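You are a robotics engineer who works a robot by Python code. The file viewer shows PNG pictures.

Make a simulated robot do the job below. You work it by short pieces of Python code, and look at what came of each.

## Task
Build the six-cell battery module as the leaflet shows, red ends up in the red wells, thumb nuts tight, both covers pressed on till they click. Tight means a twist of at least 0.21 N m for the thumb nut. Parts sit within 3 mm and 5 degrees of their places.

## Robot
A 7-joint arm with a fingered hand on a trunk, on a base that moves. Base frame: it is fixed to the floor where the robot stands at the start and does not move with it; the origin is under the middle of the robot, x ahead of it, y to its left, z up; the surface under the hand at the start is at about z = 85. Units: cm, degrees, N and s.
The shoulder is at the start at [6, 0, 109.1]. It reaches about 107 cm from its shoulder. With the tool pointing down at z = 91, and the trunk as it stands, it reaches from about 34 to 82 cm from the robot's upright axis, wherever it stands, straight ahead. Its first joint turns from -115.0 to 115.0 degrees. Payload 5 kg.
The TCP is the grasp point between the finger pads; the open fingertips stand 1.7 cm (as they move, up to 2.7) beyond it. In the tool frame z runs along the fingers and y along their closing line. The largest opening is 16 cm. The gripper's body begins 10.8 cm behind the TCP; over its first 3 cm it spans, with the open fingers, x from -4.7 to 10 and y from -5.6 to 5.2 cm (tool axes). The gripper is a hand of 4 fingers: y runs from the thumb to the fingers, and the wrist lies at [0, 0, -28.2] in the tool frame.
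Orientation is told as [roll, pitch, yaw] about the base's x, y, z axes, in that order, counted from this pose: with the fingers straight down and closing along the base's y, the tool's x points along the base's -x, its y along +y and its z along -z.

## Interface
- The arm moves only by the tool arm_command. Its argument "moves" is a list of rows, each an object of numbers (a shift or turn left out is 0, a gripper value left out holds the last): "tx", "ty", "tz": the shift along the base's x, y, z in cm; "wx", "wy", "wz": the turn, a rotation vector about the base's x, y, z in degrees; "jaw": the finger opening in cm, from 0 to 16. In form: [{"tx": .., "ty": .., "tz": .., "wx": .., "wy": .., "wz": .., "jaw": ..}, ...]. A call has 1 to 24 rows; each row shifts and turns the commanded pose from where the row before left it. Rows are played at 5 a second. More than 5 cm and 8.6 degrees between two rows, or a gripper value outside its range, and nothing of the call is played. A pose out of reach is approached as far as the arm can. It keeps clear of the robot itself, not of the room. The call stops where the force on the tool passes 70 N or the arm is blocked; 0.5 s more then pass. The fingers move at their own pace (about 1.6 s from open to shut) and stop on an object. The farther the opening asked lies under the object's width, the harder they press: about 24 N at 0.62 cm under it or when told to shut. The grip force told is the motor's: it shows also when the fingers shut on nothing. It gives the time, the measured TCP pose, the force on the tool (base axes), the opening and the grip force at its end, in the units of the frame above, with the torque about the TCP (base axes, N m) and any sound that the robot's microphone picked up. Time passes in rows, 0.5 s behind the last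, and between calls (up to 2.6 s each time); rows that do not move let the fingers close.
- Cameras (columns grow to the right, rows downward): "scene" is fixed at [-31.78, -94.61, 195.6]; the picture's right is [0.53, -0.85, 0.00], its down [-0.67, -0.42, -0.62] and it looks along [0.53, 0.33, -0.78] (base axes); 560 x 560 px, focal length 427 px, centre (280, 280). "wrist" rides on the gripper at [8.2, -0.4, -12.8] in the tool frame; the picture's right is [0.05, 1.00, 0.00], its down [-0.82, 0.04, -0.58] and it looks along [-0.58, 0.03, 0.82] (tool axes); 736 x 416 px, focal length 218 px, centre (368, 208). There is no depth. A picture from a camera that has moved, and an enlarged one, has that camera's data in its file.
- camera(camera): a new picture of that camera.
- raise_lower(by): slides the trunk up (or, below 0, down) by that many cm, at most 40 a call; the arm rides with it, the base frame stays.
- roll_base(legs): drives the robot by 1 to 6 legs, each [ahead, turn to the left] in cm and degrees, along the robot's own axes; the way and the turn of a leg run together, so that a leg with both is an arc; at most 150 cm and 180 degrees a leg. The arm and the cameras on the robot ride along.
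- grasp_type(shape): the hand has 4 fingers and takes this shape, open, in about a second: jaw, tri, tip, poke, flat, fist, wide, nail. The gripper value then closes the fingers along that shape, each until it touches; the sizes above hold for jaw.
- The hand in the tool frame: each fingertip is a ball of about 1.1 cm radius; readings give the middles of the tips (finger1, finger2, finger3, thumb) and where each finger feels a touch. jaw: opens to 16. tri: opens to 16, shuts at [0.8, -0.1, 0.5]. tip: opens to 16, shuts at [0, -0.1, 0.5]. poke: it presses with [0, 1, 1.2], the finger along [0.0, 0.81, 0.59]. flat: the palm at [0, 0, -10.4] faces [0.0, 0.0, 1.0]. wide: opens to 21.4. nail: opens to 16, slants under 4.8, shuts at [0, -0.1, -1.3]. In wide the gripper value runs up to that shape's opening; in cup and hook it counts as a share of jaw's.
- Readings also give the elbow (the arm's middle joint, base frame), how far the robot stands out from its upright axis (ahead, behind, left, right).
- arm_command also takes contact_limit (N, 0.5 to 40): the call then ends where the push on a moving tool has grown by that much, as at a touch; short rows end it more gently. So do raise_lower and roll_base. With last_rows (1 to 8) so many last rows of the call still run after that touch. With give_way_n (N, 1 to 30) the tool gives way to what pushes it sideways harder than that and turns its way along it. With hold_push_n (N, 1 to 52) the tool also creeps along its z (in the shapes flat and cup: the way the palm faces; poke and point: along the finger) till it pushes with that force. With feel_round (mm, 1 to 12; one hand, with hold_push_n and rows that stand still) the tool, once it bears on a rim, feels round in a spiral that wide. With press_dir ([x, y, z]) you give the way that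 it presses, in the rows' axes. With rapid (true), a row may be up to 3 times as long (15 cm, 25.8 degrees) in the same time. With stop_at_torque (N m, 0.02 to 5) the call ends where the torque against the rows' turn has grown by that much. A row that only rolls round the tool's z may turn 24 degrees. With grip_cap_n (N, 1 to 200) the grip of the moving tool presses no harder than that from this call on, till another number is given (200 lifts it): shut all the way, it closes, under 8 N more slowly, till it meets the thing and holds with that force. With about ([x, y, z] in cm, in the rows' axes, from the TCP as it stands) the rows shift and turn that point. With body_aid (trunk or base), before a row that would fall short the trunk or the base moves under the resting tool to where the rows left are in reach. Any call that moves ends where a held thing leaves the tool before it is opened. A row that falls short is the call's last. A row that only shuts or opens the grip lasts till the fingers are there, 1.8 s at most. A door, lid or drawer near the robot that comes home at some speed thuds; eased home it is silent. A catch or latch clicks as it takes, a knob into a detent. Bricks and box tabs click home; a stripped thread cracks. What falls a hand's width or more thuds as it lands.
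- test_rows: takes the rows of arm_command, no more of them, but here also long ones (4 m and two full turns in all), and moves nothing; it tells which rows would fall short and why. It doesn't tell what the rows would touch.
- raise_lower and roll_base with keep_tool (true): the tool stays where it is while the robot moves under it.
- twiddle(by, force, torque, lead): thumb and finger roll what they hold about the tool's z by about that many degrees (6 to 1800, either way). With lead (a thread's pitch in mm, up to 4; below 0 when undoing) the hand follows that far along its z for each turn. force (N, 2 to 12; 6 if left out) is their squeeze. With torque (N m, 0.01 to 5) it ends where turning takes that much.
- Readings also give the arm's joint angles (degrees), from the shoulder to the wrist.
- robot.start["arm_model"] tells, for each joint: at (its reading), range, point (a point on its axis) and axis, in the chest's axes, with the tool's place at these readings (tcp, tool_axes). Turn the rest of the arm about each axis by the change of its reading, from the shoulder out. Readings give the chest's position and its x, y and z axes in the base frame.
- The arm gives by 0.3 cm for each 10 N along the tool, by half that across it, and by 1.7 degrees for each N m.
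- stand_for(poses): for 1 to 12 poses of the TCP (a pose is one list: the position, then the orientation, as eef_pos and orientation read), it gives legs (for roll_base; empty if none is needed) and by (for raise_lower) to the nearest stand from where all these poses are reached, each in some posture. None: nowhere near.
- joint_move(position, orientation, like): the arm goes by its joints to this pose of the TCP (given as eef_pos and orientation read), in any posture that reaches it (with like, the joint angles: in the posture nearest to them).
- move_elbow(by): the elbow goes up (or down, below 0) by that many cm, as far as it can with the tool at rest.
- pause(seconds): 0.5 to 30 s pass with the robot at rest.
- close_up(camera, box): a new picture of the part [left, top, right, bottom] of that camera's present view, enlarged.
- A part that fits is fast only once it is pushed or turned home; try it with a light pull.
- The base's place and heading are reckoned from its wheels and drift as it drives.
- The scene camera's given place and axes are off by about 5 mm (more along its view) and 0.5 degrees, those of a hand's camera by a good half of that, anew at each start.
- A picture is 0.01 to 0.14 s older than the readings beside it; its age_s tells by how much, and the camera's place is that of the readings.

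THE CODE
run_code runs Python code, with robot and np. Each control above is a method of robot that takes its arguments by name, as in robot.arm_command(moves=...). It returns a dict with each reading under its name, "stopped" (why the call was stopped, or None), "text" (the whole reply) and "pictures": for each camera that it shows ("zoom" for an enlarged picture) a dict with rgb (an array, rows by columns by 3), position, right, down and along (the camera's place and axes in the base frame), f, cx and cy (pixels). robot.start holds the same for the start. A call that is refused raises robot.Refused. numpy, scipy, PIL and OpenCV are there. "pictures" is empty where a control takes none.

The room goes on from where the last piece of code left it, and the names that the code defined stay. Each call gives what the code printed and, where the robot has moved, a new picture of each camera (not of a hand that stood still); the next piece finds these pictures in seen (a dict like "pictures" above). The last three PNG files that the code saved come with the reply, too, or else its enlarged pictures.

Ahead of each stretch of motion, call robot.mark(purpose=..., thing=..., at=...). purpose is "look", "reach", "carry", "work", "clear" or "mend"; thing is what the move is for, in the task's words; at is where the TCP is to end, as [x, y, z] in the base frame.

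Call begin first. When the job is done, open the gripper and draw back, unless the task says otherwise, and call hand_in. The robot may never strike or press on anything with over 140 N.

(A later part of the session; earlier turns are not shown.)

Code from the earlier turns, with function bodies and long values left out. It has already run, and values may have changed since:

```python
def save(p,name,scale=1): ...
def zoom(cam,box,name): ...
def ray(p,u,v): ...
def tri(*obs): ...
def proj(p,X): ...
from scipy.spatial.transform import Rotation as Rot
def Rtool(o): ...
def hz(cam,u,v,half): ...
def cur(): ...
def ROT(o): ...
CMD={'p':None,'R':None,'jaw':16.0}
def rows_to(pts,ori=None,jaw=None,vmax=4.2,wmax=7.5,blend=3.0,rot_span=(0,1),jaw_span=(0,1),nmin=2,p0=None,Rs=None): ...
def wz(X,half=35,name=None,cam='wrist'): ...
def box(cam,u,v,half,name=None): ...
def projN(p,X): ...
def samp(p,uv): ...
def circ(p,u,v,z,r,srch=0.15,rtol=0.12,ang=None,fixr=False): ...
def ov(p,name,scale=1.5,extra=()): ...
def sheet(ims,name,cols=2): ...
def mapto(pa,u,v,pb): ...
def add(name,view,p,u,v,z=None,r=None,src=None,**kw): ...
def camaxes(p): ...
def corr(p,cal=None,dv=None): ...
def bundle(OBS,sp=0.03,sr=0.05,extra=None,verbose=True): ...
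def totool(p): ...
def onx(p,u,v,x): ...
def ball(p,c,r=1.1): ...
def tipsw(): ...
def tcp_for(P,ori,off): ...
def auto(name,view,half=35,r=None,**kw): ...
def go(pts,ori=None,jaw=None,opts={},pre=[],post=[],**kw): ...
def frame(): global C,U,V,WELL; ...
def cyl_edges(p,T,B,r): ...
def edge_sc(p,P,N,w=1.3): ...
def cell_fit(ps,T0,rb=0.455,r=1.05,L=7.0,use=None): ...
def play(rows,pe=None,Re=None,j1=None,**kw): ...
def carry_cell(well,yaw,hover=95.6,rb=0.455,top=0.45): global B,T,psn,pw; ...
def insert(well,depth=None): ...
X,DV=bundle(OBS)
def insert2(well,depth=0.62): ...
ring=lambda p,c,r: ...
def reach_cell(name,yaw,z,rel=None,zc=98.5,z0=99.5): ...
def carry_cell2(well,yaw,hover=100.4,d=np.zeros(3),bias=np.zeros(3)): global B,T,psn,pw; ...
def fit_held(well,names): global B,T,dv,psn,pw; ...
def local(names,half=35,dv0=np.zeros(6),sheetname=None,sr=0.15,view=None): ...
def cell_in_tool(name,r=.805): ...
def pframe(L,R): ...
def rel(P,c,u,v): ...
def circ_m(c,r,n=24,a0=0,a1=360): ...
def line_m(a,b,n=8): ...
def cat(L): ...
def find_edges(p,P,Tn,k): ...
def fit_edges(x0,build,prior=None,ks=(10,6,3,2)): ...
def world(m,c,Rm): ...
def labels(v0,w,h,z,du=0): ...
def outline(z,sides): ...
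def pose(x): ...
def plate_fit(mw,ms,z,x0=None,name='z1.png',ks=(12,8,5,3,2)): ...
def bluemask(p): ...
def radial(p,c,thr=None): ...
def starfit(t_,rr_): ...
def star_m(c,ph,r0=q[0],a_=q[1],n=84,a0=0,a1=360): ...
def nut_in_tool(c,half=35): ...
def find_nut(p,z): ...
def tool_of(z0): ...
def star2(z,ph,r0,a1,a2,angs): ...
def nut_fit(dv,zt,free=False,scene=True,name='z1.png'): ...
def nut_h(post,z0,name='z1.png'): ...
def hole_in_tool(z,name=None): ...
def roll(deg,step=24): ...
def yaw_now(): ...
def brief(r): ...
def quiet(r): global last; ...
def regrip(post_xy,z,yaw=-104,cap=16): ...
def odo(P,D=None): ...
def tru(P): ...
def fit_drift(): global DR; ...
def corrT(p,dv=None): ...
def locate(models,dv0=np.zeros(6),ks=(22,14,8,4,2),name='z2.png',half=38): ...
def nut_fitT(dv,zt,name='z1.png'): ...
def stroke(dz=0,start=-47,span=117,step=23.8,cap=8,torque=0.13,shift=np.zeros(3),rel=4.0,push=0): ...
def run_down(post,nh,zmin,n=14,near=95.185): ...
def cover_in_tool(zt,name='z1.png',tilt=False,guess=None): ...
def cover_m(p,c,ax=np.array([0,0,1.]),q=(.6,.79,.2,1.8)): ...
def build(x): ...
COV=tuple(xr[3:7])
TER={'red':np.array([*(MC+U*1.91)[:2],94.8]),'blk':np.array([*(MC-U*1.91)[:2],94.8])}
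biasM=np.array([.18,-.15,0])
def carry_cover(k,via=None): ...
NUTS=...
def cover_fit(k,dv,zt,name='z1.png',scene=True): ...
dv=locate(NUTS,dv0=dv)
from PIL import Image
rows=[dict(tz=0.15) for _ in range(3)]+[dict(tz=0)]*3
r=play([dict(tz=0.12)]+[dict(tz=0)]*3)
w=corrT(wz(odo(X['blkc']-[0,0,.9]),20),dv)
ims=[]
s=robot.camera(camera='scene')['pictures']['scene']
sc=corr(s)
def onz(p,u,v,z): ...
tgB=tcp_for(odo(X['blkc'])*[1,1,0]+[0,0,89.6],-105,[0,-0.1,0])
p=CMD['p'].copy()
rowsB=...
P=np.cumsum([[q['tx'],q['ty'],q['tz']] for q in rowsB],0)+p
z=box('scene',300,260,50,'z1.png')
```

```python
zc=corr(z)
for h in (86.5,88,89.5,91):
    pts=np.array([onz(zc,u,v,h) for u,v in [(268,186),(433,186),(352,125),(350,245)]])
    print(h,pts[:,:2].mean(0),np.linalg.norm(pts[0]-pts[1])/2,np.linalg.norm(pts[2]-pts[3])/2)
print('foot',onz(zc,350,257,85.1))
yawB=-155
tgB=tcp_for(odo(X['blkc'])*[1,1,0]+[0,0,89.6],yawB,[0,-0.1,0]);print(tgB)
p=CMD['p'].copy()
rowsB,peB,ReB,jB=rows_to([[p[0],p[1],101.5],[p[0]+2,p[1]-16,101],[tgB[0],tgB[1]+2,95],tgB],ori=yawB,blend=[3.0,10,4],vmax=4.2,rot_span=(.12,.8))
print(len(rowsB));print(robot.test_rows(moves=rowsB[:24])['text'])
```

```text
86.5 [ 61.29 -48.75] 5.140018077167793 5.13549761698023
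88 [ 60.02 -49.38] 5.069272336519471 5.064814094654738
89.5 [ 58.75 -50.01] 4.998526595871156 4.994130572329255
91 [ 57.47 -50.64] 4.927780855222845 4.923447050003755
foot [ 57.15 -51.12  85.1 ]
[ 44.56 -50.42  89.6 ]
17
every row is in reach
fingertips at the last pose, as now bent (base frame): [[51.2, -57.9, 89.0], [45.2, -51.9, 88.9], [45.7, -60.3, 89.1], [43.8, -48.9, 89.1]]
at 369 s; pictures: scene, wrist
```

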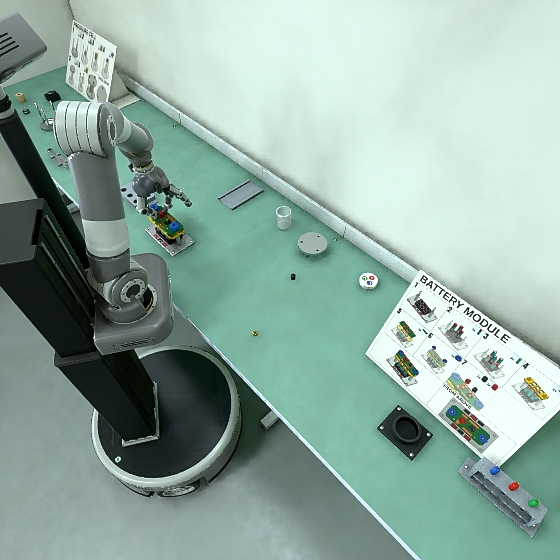

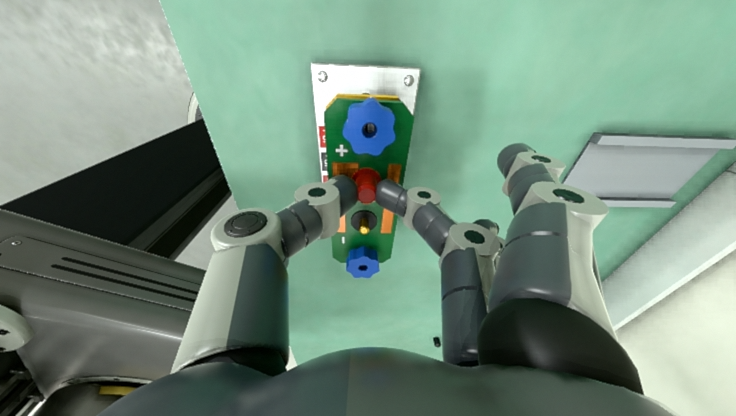

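```python
robot.mark(purpose='clear',thing='red cover',at=[float(p[0]),float(p[1]),99.0])
r=play([dict(jaw=3.1),dict(jaw=3.1,tz=0.05)])
assert r['finger_gap']>2.5
p=CMD['p'].copy()
rowsB,peB,ReB,jB=rows_to([[p[0],p[1],101.5],[p[0]+2,p[1]-16,101],[tgB[0],tgB[1]+2,95],tgB],ori=yawB,blend=[3.0,10,4],vmax=4.2,rot_span=(.12,.8))
robot.mark(purpose='reach',thing='black cover',at=[float(tgB[0]),float(tgB[1]),87.0])
r=play(rowsB);print(np.array(r['eef_pos'])-peB,r['orientation'])
zz=wz(odo(X['blkc']),35,'z2.png')
tcp,Rt=tool_of(zz)
x,q,Rt=cover_in_tool(86.87)
```

```text
370.7 [38.63, -1.13, 95.67] -105.7 F [-0.4, -0.6, 0.2] M [0.04, -0.01, 0.04] gap 3.1 grip 0.0 None None
374.6 [44.43, -50.63, 89.56] -155.3 F [0.5, 0.3, 0.1] M [0.0, 0.01, 0.03] gap 3.11 grip 0.1 None None
[-0.13 -0.21 -0.04] [0.0, -0.1, -155.3]
edges 77 median |r| 0.22 inliers 0.97
cover top [ 44.59 -50.44  86.9   -0.    -0.02] in tool [ 0.23 -0.18  2.64]
at 375 s; pictures: scene, wrist, z2.png, z1.png
```

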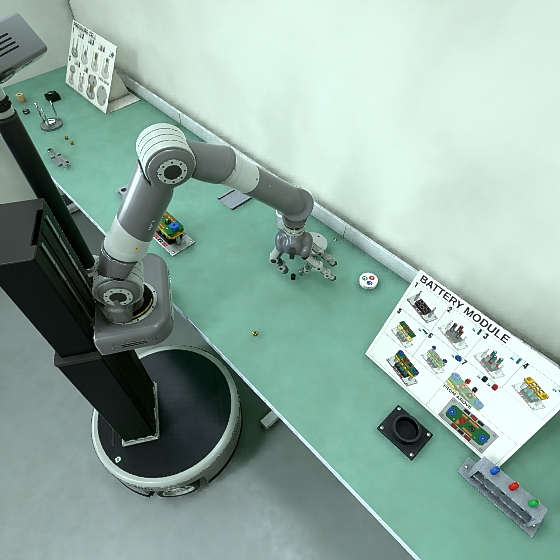

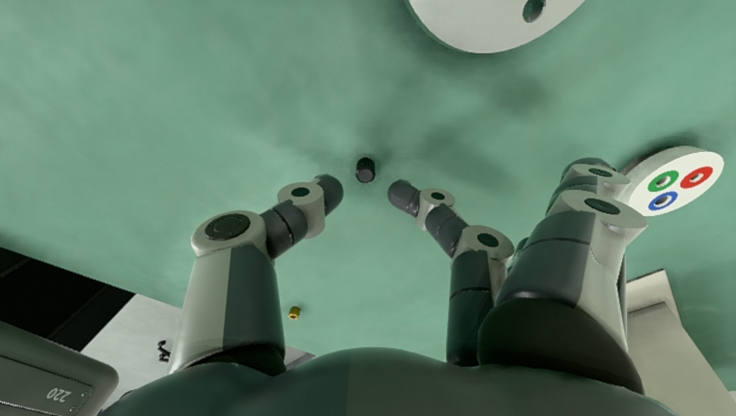

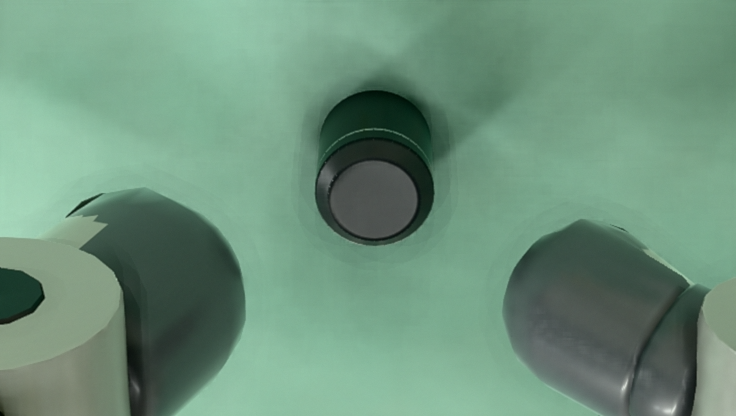

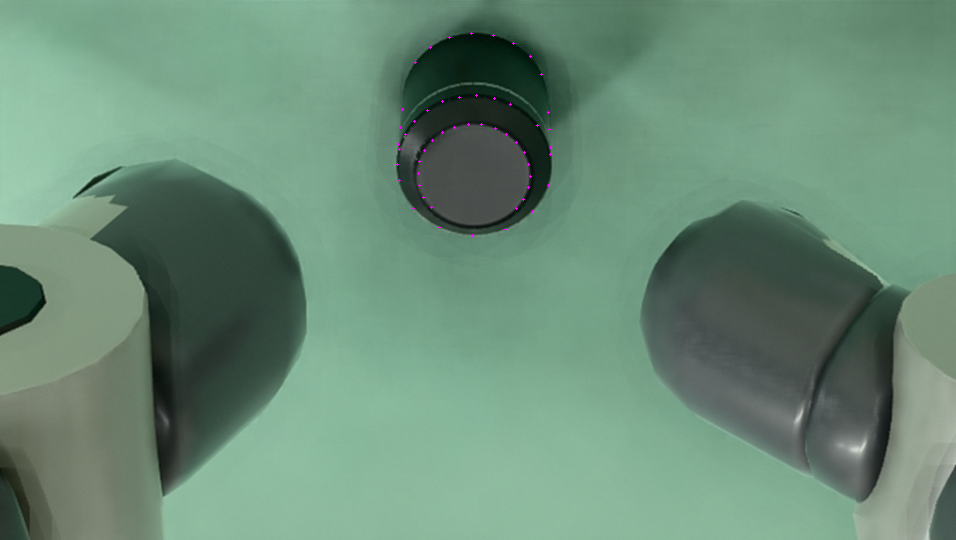

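```python
d=Rt@(q-np.array([-0.02,-0.1,0.12]));print(d)
p=CMD['p'].copy()
r=go([p+[d[0],d[1],-1.0],p+d],jaw=2.5,opts=dict(contact_limit=2.5),blend=.6,vmax=1.0)
x,q,Rt=cover_in_tool(86.89)
```

```text
[ 0.19  0.18 -2.52]
376.2 [44.77, -50.19, 86.95] -155.3 F [0.7, 0.3, 0.3] M [0.03, 0.0, 0.02] gap 2.5 grip 0.1 None None
   err [ 0.02  0.05 -0.13] [-0.08  0.18 -0.3 ]
edges 77 median |r| 0.32 inliers 0.95
cover top [ 44.45 -50.24  86.89  -0.02  -0.02] in tool [-0.04 -0.07  0.01]
at 376 s; pictures: scene, wrist, z1.png
```

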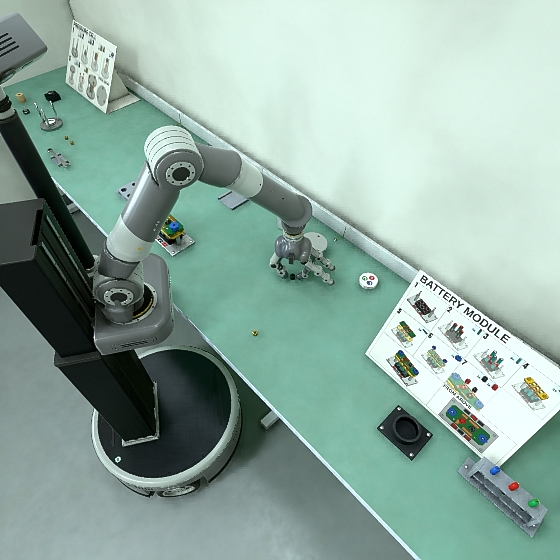

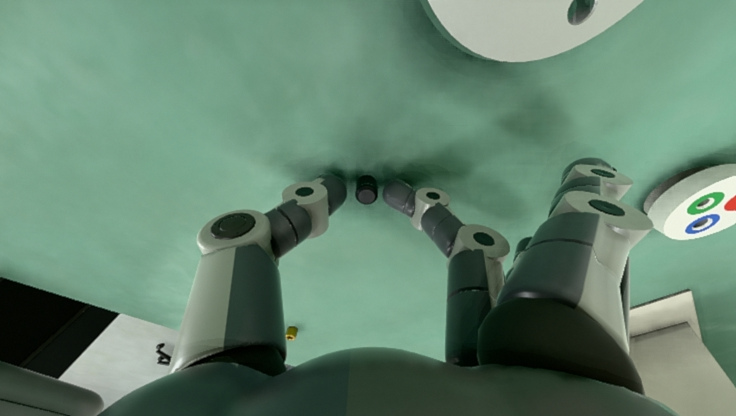

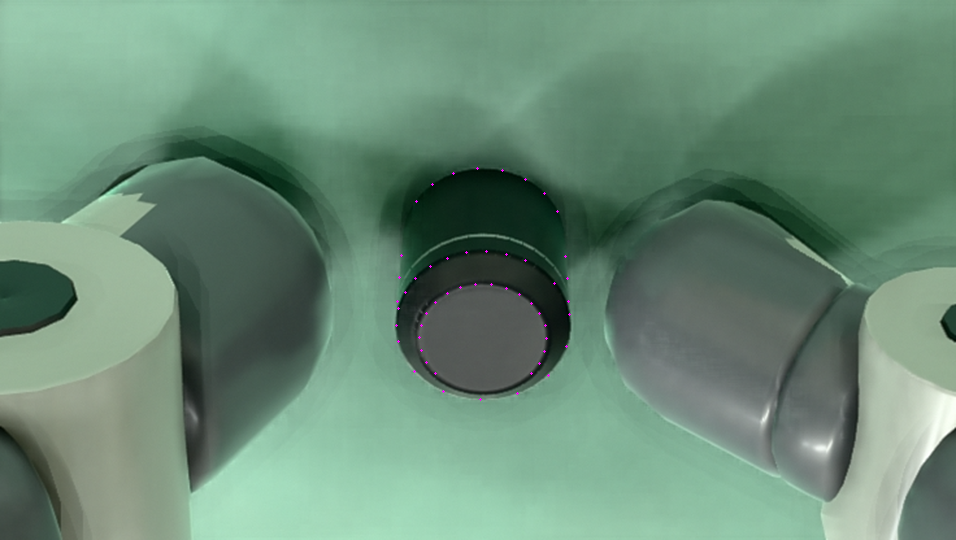

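```python
d=Rt@(q-np.array([-0.02,-0.13,0.14]));print(d)
r=play([dict(tx=float(d[0]),ty=float(d[1]),tz=float(d[2]),jaw=2.15),dict(jaw=0),dict(jaw=0),dict(jaw=0)],grip_cap_n=7)
print(r['text'][:420])
x,q,Rt=cover_in_tool(86.89,tilt=True)
```

```text
[ 0.   -0.06  0.13]
378.0 [44.6, -50.31, 87.18] -155.3 F [0.7, 0.4, -0.6] M [0.01, 0.01, -0.04] gap 1.16 grip 6.9 [None, [0.05, 0.75, 0.6], None, [-0.16, -0.76, 0.43]] None
time_s: 378.0
eef_pos: [44.6, -50.31, 87.18]
orientation: [0.0, -0.1, -155.3]
contact_force: [0.7, 0.4, -0.6]
mean force: [0.16, 0.14, -0.02]
moment: [0.01, 0.01, -0.04]
finger_gap: 1.16
grip_force: 6.9
shape: tip
fingertips: [[2.99, 10.56, -0.11], [0.02, 1.61, 0.66], [-3.11, 10.6, -0.14], [-0.05, -1.82, 0.39]]
touch: [-, [0.05, 0.75, 0.6], -, [-0.16, -0.76, 0.43]]
joint angles: [-0.2, 26.6, 11.7, 112.4, -20.8, 48.7,
edges 62 median |r| 0.2 inliers 0.97
cover top [ 44.6  -50.29  86.86   0.77  -0.24] in tool [-0.11 -0.13  0.18]
at 378 s; pictures: scene, wrist, z1.png
```

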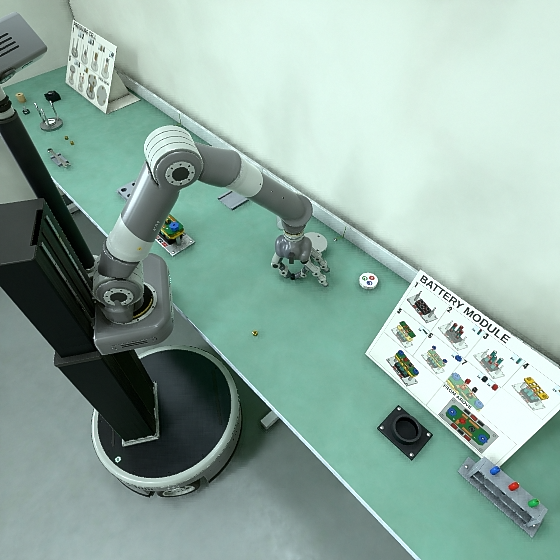

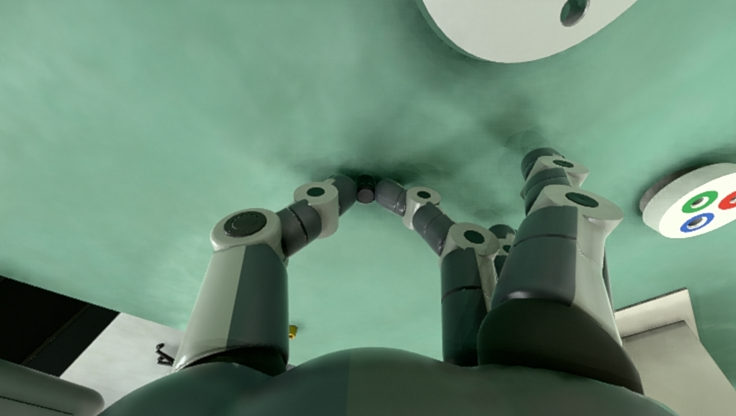

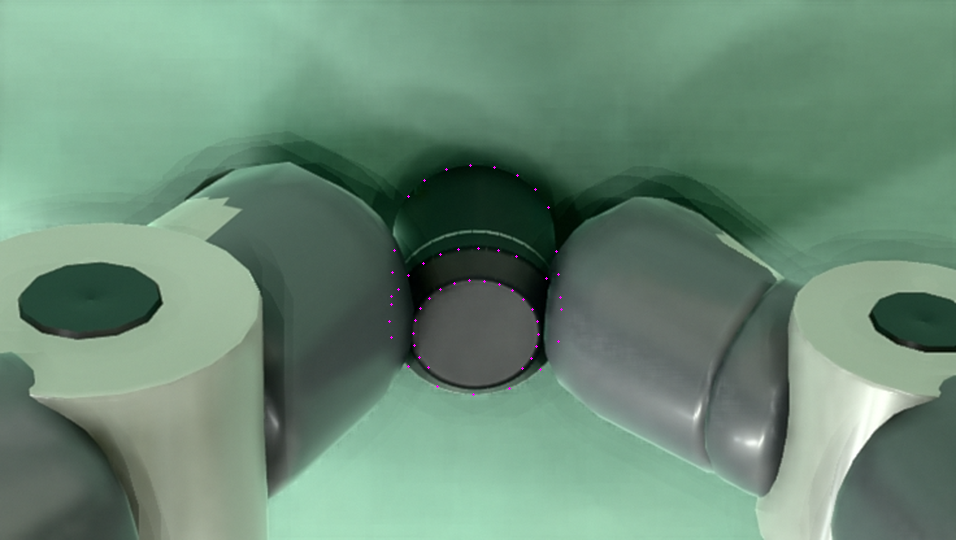

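```python
tg=tcp_for(odo(TER['blk'])*[1,1,0]+biasM+[0,0,99.0],-105,[-0.08,-0.12,0]);p=CMD['p'].copy()
robot.mark(purpose='carry',thing='black cover',at=[float(tg[0]),float(tg[1]),95.6])
rows,pe,Re,j1=rows_to([[p[0],p[1],100.6],[tg[0],tg[1],100.6],tg],ori=-105,blend=[10,1.5],vmax=3.4,rot_span=(.2,.85))
t=robot.test_rows(moves=rows[:24])['text'];print(len(rows),t.split('\n')[0]);assert 'every row' in t
r=play(rows);print(np.array(r['eef_pos'])-pe,r['orientation'])
dv=locate(NUTS,dv0=dv)
x,Bc=cover_fit('blk',dv,.18)
```

```text
20 every row is in reach
382.5 [37.6, -4.62, 98.91] -105.4 F [0.2, 0.0, 0.1] M [-0.03, 0.01, -0.03] gap 1.15 grip 6.4 [None, [-0.07, 0.86, 0.65], None, [-0.08, -0.77, 0.46]] None
[-0.15  0.11 -0.09] [-0.3, -0.2, -105.4]
edges 145 median |r| 0.38 inliers 0.99
hand shift [-0.14  0.26  0.13  0.    0.   -0.03]
edges 90 median |r| 0.24 inliers 0.96
cover top [37.71 -4.83 98.64] tilt [1.33 1.3 ] bottom minus terminal [-0.12  0.04  1.99] top in tool [-0.15 -0.12  0.26]
at 382 s; pictures: scene, wrist, z2.png, z1.png
```

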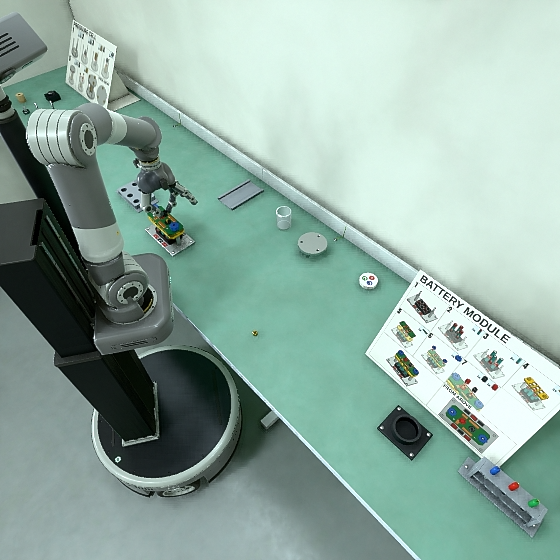

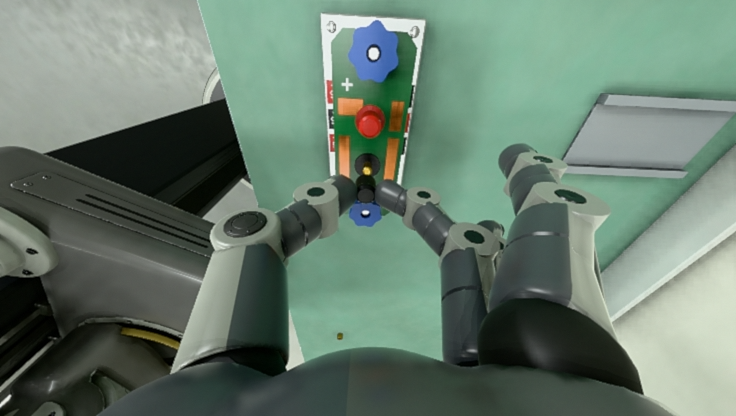

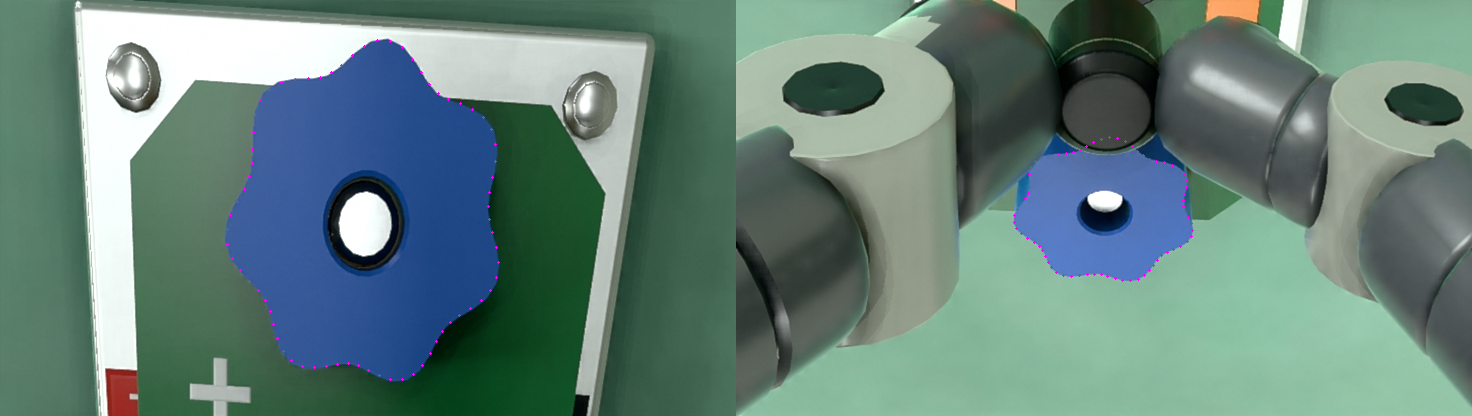

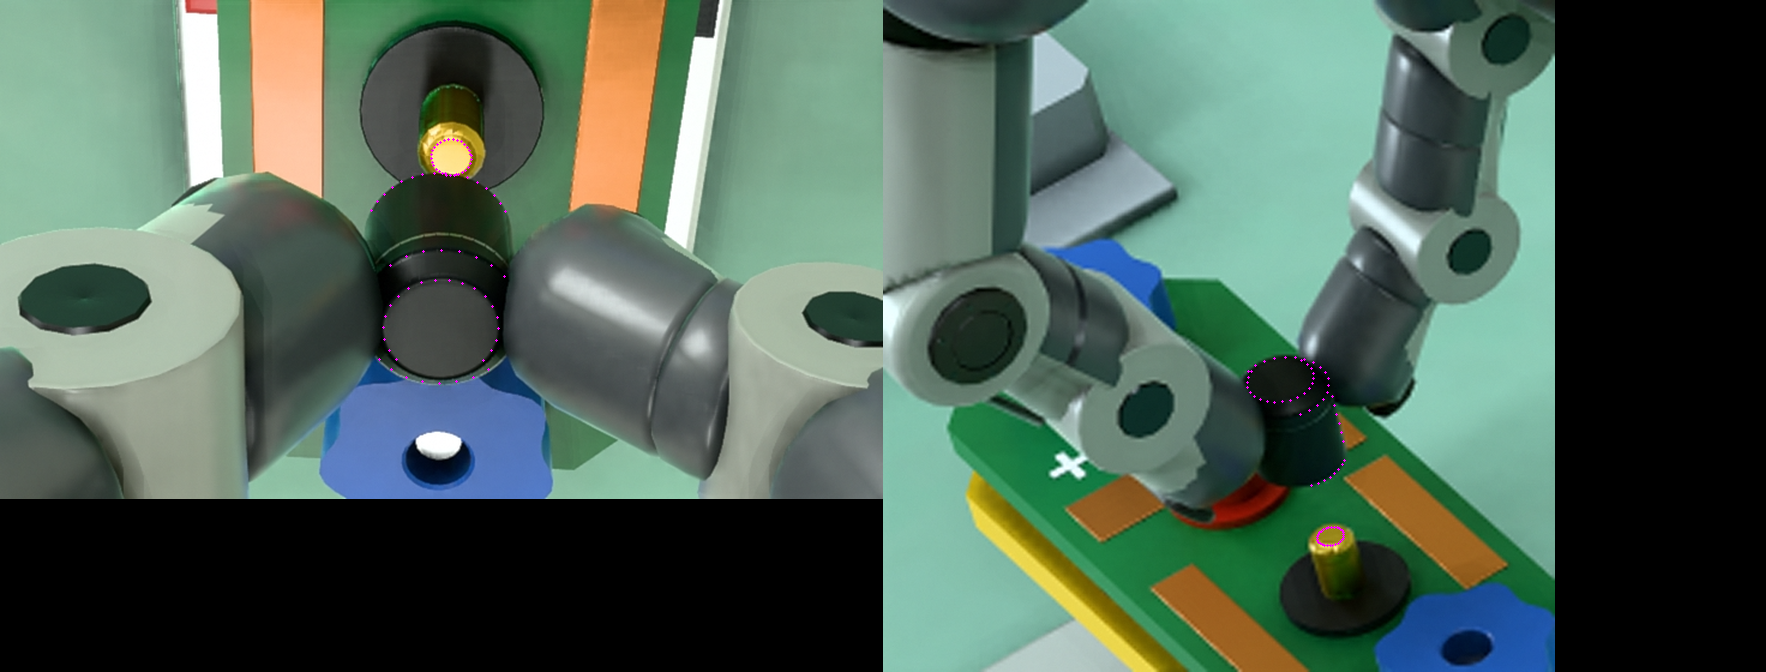

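```python
Rc=Rot.from_rotvec([-x[3],-x[4],0],degrees=True)
arm=np.array([0,0,2.05]);d=-(Bc-TER['blk'])+Rc.apply(arm)-arm;d[2]=0;print(d)
w=Rc.as_rotvec(degrees=True)
rows=[dict(tx=float(d[0]*f),ty=float(d[1]*f),tz=tz,wx=float(w[0]*f),wy=float(w[1]*f)) for f,tz in((.5,-.35),(.5,-.5))]
rows+=[dict(tz=t) for t in(-.5,-.4,-.3,-.3,-.3,-.25,-.2,-.15)]
print(sum(q['tz'] for q in rows))
r=play(rows,contact_limit=4)
print(CMD['p'])
dv=locate(NUTS,dv0=dv)
x,Bc=cover_fit('blk',dv,.22)
```

```text
[0.08 0.01 0.  ]
-3.25
385.3 [37.83, -4.56, 95.73] -105.6 F [-0.7, -0.2, 3.2] M [0.0, 0.01, -0.01] gap 1.17 grip 6.6 [None, [-0.01, 0.88, 0.63], None, [-0.07, -0.65, 0.48]] stopped in row 10: the force on the tool changed by as much as was asked; the commanded pose now lies on the row's line, as far along as the tool got
[37.82 -4.72 95.75]
edges 143 median |r| 0.39 inliers 0.98
hand shift [-0.15  0.17  0.1   0.    0.   -0.02]
edges 51 median |r| 0.4 inliers 0.94
cover top [37.87 -4.72 95.53] tilt [-2.25 -1.02] bottom minus terminal [ 0.12  0.04 -1.12] top in tool [-0.04 -0.08  0.23]
at 385 s; pictures: scene, wrist, z2.png, z1.png
```

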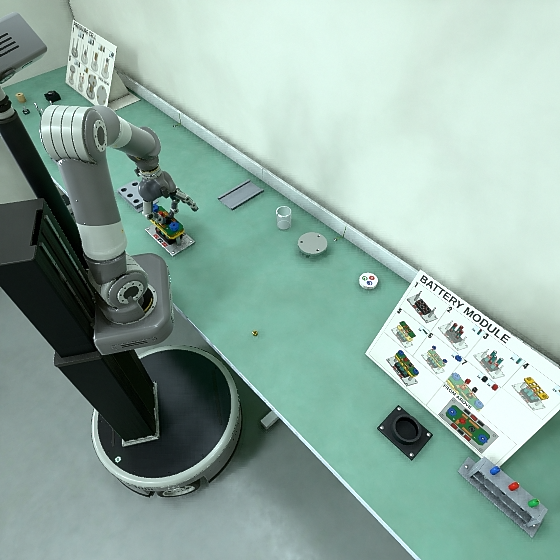

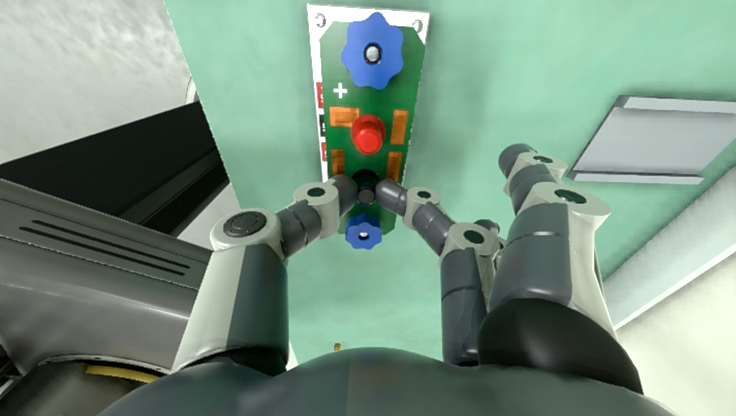

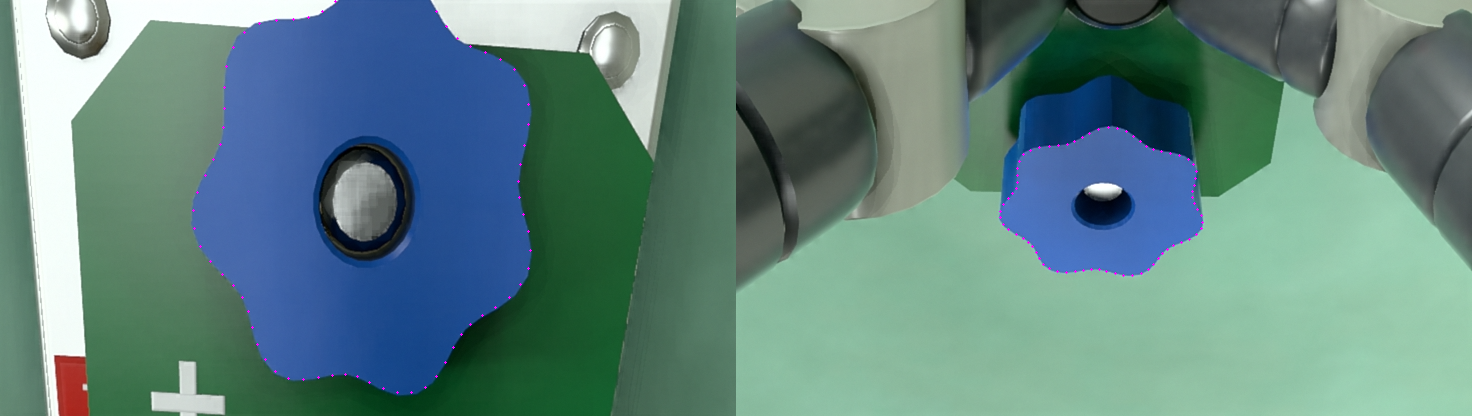

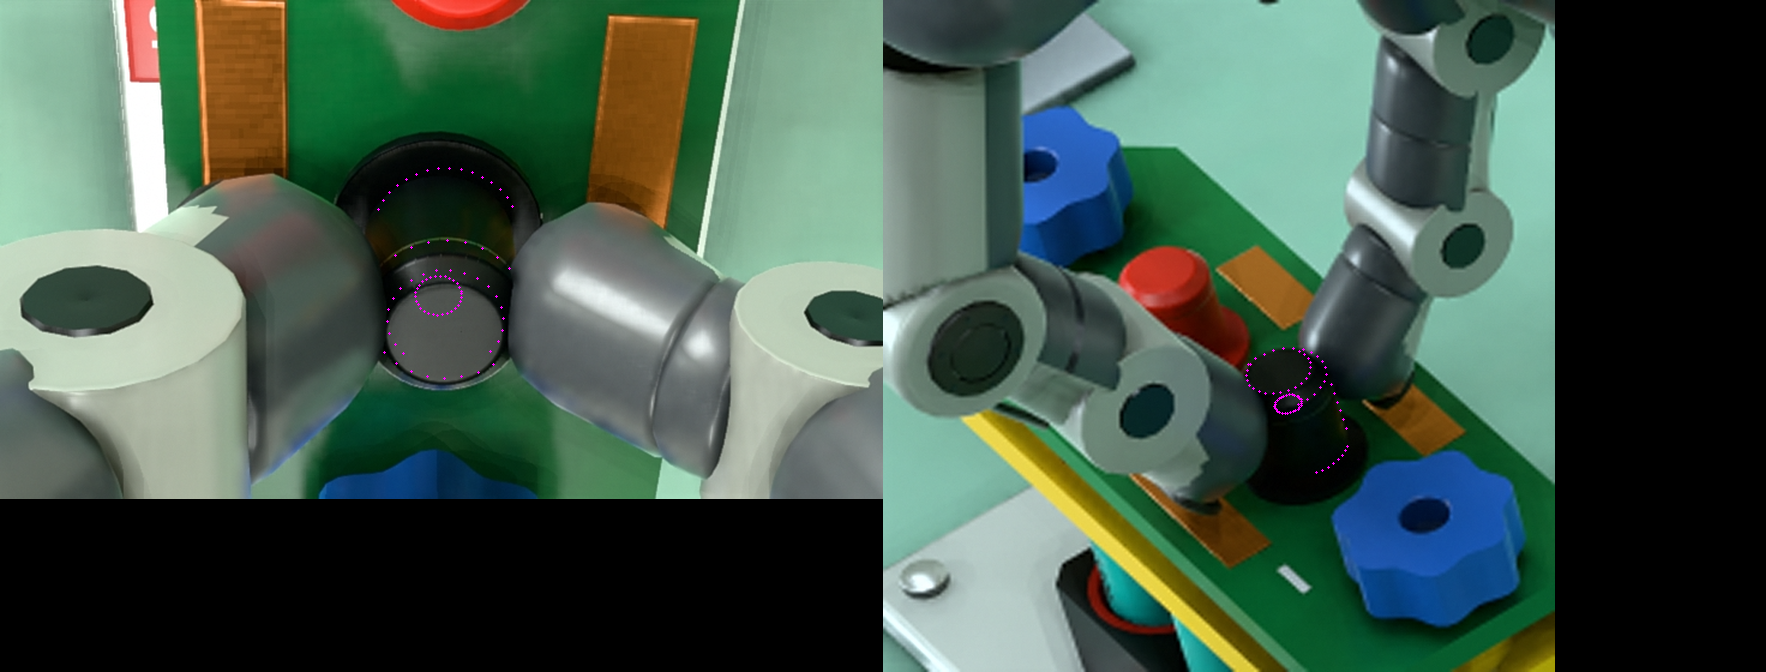

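```python
robot.mark(purpose='work',thing='black cover',at=[37.82,-4.65,95.45])
rows=[dict(jaw=0)]+[dict(tz=-0.1,jaw=0) for _ in range(5)]
r=play(rows,grip_cap_n=16,contact_limit=14)
print(r['text'][:300],CMD['p'])
a=box('wrist',366,170,45);s=wz(TER['blk'],16,cam='scene')
sheet([Image.fromarray(a['rgb']),Image.fromarray(s['rgb'])],'z1.png')
```

```text
386.8 [37.69, -4.67, 95.52] -105.5 F [-1.3, 0.4, 10.3] M [-0.04, -0.02, 0.01] gap 1.18 grip 16.2 [None, [0.02, 0.9, 0.59], None, [-0.04, -0.69, 0.42]] None
  >> ['heard: snap']
time_s: 386.8
eef_pos: [37.69, -4.67, 95.52]
orientation: [1.4, -0.9, -105.5]
contact_force: [-1.3, 0.4, 10.3]
moment: [-0.04, -0.02, 0.01]
finger_gap: 1.18
grip_force: 16.2
shape: tip
fingertips: [[3.02, 9.54, 0.53], [0.04, 1.56, 0.66], [-3.09, 9.45, 0.53], [-0.06, -1.71, 0.25]]
touch: [-, [0.02, 0 [37.82 -4.72 95.25]
at 387 s; pictures: scene, wrist, z1.png
```

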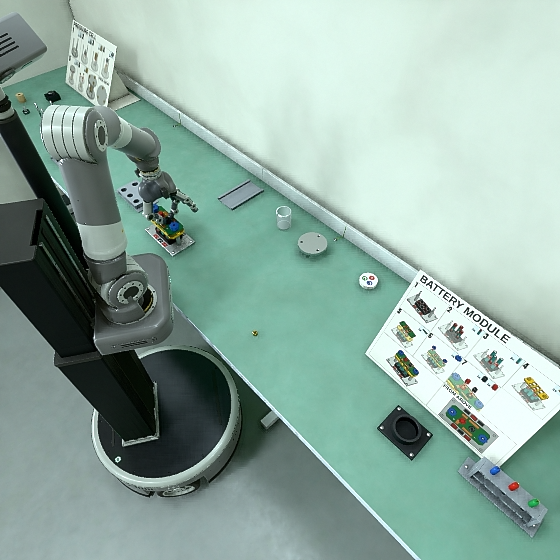

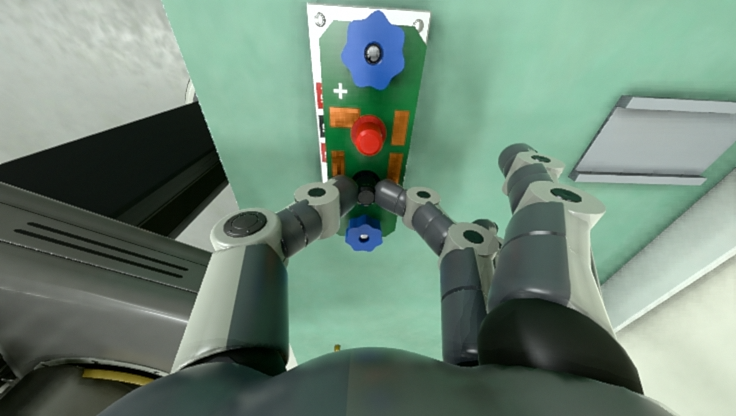

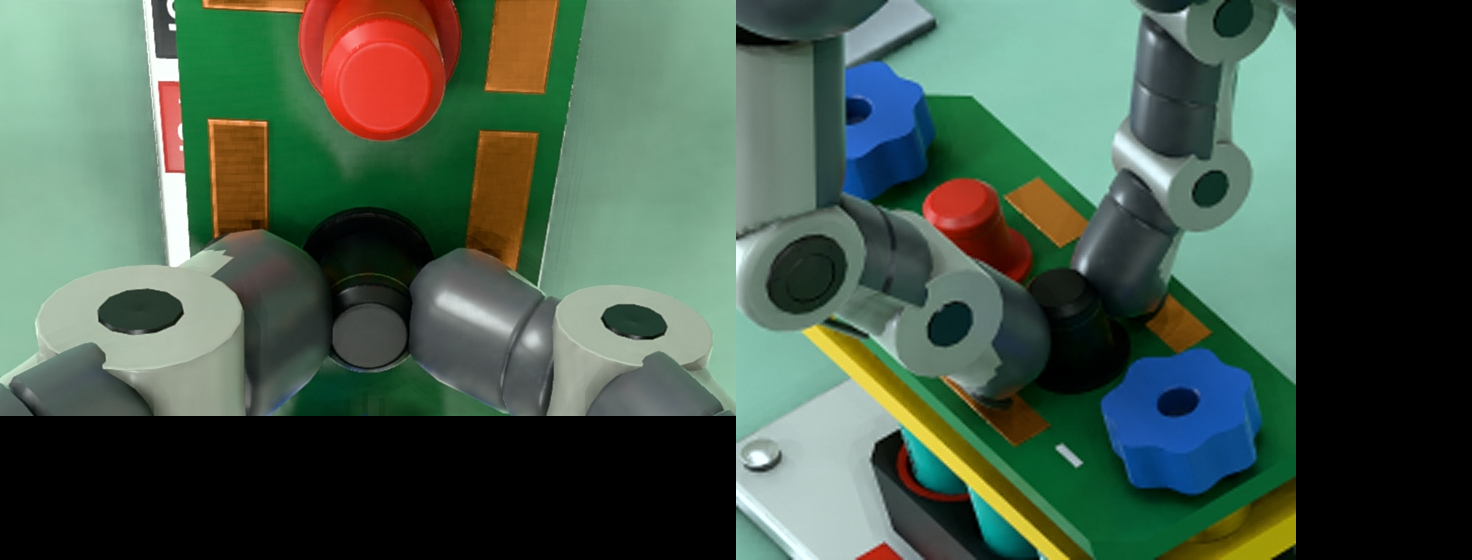

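```python
robot.mark(purpose='work',thing='black cover',at=[37.8,-4.65,95.7])
r=play([dict(tz=0.2) for _ in range(3)]+[dict(tz=0)]*3)
print(r['text'][:300],CMD['p'])
a=box('wrist',366,170,45);s=wz(TER['blk'],16,cam='scene')
sheet([Image.fromarray(a['rgb']),Image.fromarray(s['rgb'])],'z1.png')
```

```text
388.1 [37.73, -4.75, 95.67] -105.6 F [-1.6, 1.8, -3.4] M [-0.01, -0.05, 0.01] gap 1.13 grip 16.1 [None, [0.07, 0.81, 0.62], None, [0.01, -0.82, 0.45]] None
time_s: 388.1
eef_pos: [37.73, -4.75, 95.67]
orientation: [1.4, -1.0, -105.6]
contact_force: [-1.6, 1.8, -3.4]
mean force: [-0.62, 2.52, -3.21]
moment: [-0.01, -0.05, 0.01]
finger_gap: 1.13
grip_force: 16.1
shape: tip
fingertips: [[3.02, 9.54, 0.53], [0.04, 1.56, 0.66], [-3.09, 9.45, 0.53], [-0.08,  [37.82 -4.72 95.85]
at 388 s; pictures: scene, wrist, z1.png
```

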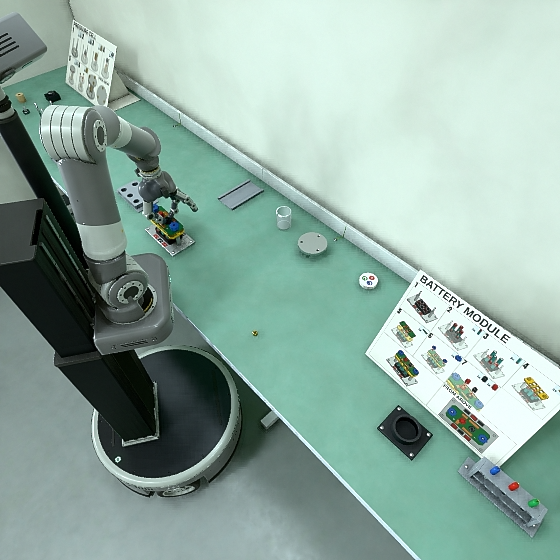

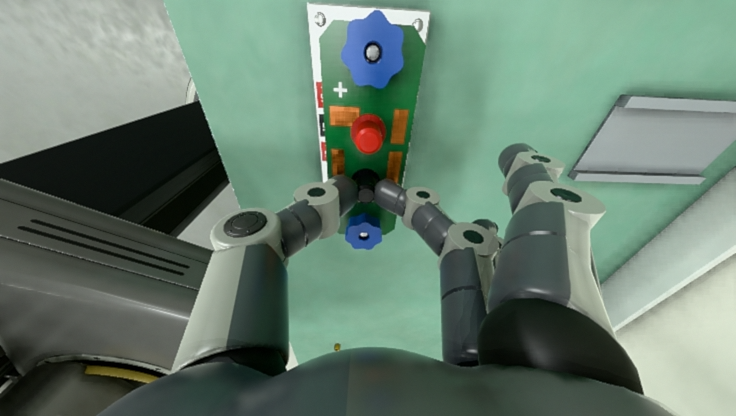

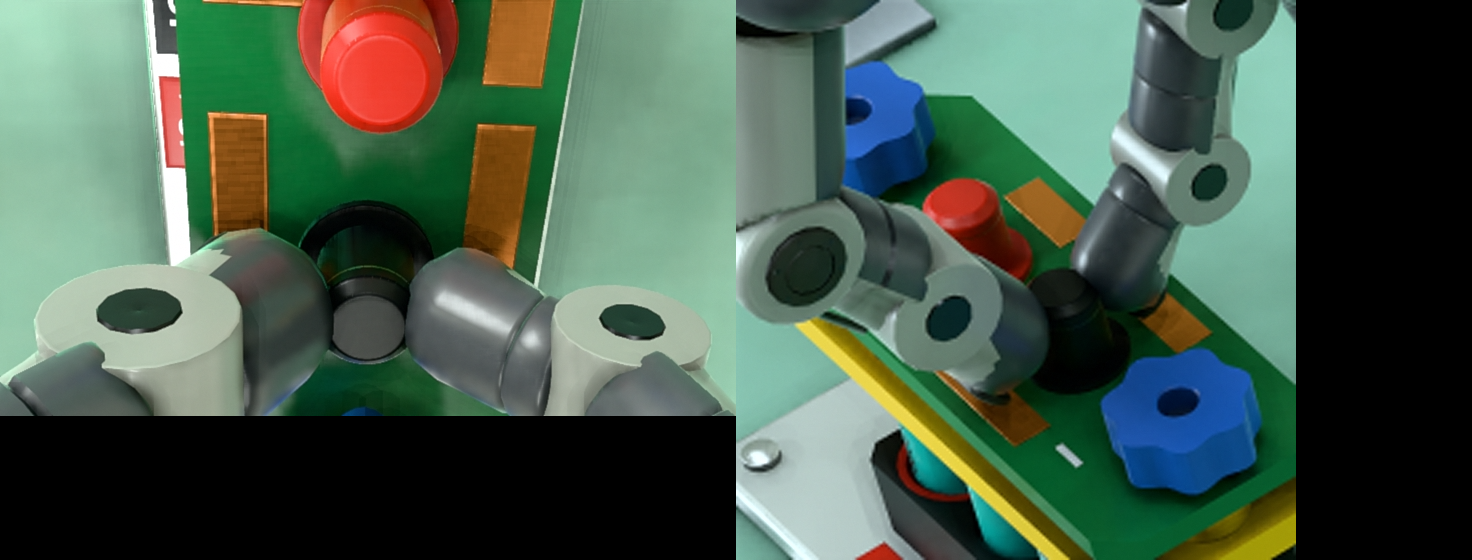

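```python
p=CMD['p'].copy()
robot.mark(purpose='clear',thing='black cover',at=[float(p[0]),float(p[1]),110.0])
rows,pe,Re,j1=rows_to([[p[0],p[1],110.0]],vmax=3.5)
for i,q_ in enumerate(rows): q_['jaw']=float(min(9,3.6+1.2*i))
rows=[dict(jaw=3.1),dict(jaw=3.3)]+rows
t=robot.test_rows(moves=rows)['text'];print(t.split('\n')[0]);assert 'every row' in t
r=play(rows,grip_cap_n=200)
s=wz([38.3,-3,90.5],28,cam='scene');a=wz(odo([38.3,-3,92]),75)
sheet([Image.fromarray(s['rgb']),Image.fromarray(a['rgb'])],'z1.png')
l1=box('scene',435,345,75);l2=box('scene',462,410,45)
sheet([Image.fromarray(l1['rgb']).resize((900,900)),Image.fromarray(l2['rgb']).resize((900,900))],'z2.png')
```

```text
every row is in reach
391.6 [37.91, -4.79, 109.8] -105.5 F [0.0, -0.3, -1.4] M [0.02, -0.01, -0.01] gap 9.03 grip 0.1 None None
at 392 s; pictures: scene, wrist, z1.png, z2.png
```

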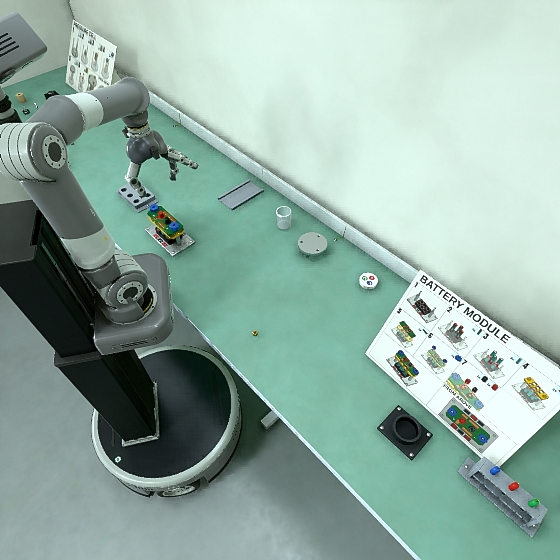

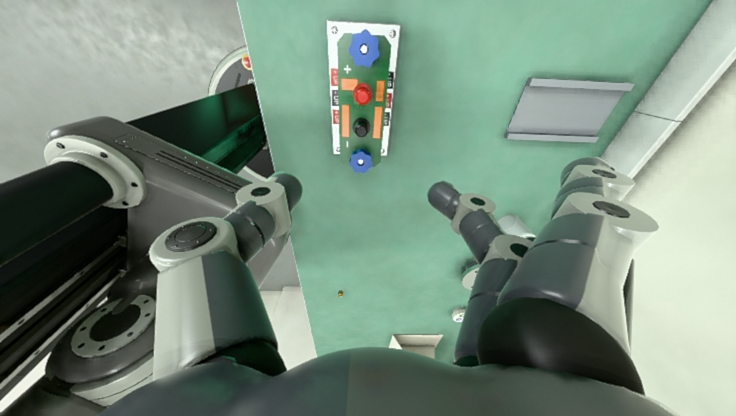

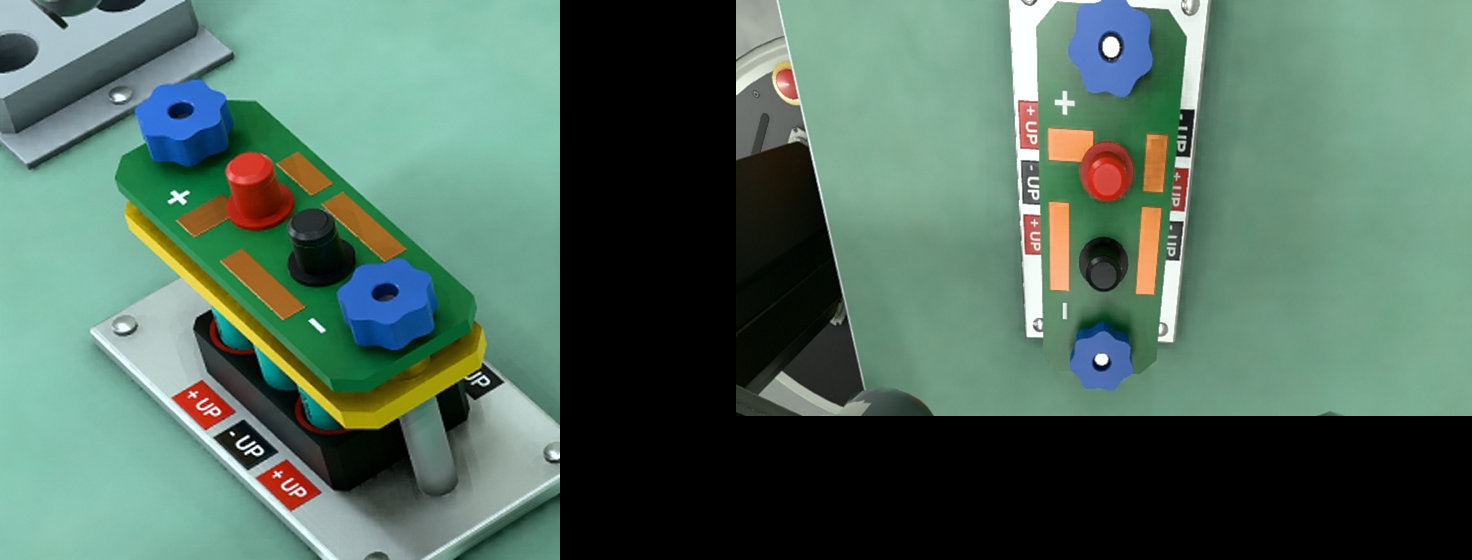

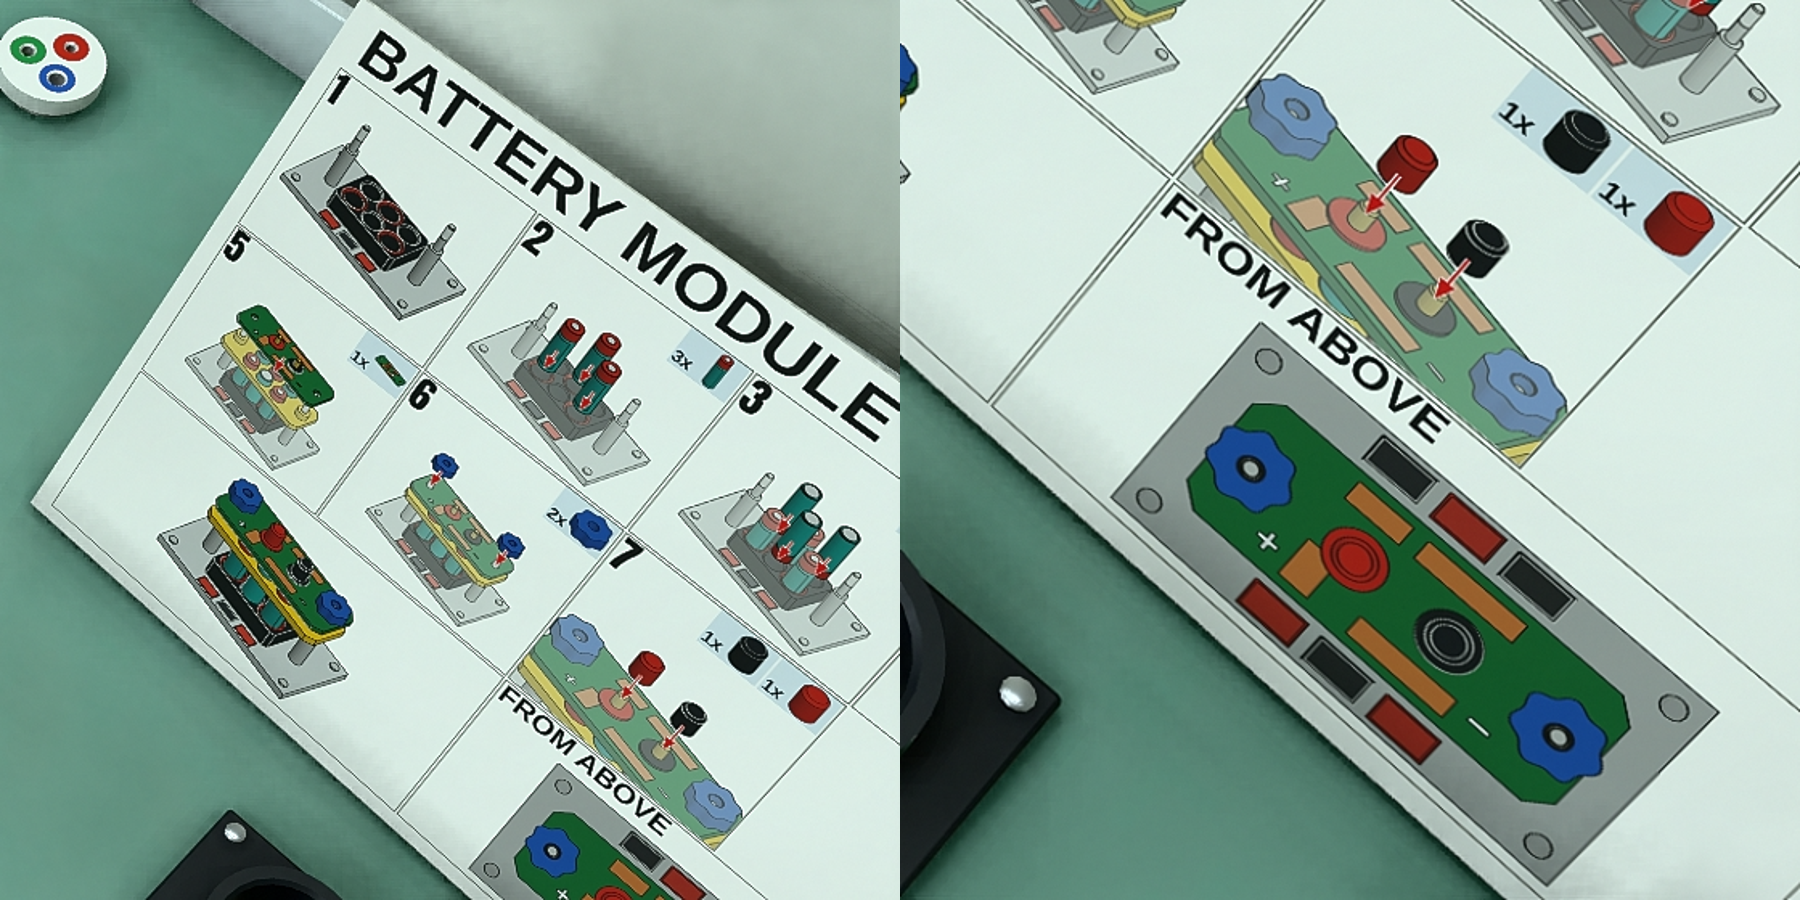

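```python
s=corr(wz([38.3,-3,94.5],10,cam='scene'));samp(s,np.zeros((1,2)))
dv2=locate(NUTS,dv0=dv,half=25)
a=corrT(wz(odo([38.3,-3,94.5]),32),dv2);samp(a,np.zeros((1,2)))
ims=[];ex={0:[],1:[]}
for k in('red','blk'):
    c0=np.array([TER[k][0],TER[k][1],95.5])
    xx=fit_edges(c0,lambda x:[(p_,*cover_m(p_,x[:3],q=COV)) for p_ in(s,a)],lambda x:(x-c0)/.5,ks=(7,5,3,2))
    print(k,xx,'minus terminal',xx-TER[k])
    for i,p_ in enumerate((s,a)):
        P=projN(p_,cover_m(p_,xx,q=COV)[0]);ex[i]+=[P[:30],P[30:]]
sheet([ov(s,None,1.2,ex[0]),ov(a,None,1.2,ex[1])],'z1.png')
s0=robot.start['pictures']['scene']['rgb'];s1=robot.camera(camera='scene')['pictures']['scene']['rgb']
sheet([Image.fromarray(s0).resize((900,900)),Image.fromarray(s1).resize((900,900))],'z2.png')
```

```text
edges 150 median |r| 0.34 inliers 0.99
hand shift [-0.07  0.35  0.15  0.    0.    0.04]
edges 142 median |r| 0.38 inliers 0.99
red [38.79 -1.13 95.48] minus terminal [ 0.   -0.    0.61]
edges 117 median |r| 0.31 inliers 0.98
blk [37.8  -4.81 95.51] minus terminal [0.01 0.02 0.65]
at 392 s; pictures: z1.png, z2.png
```

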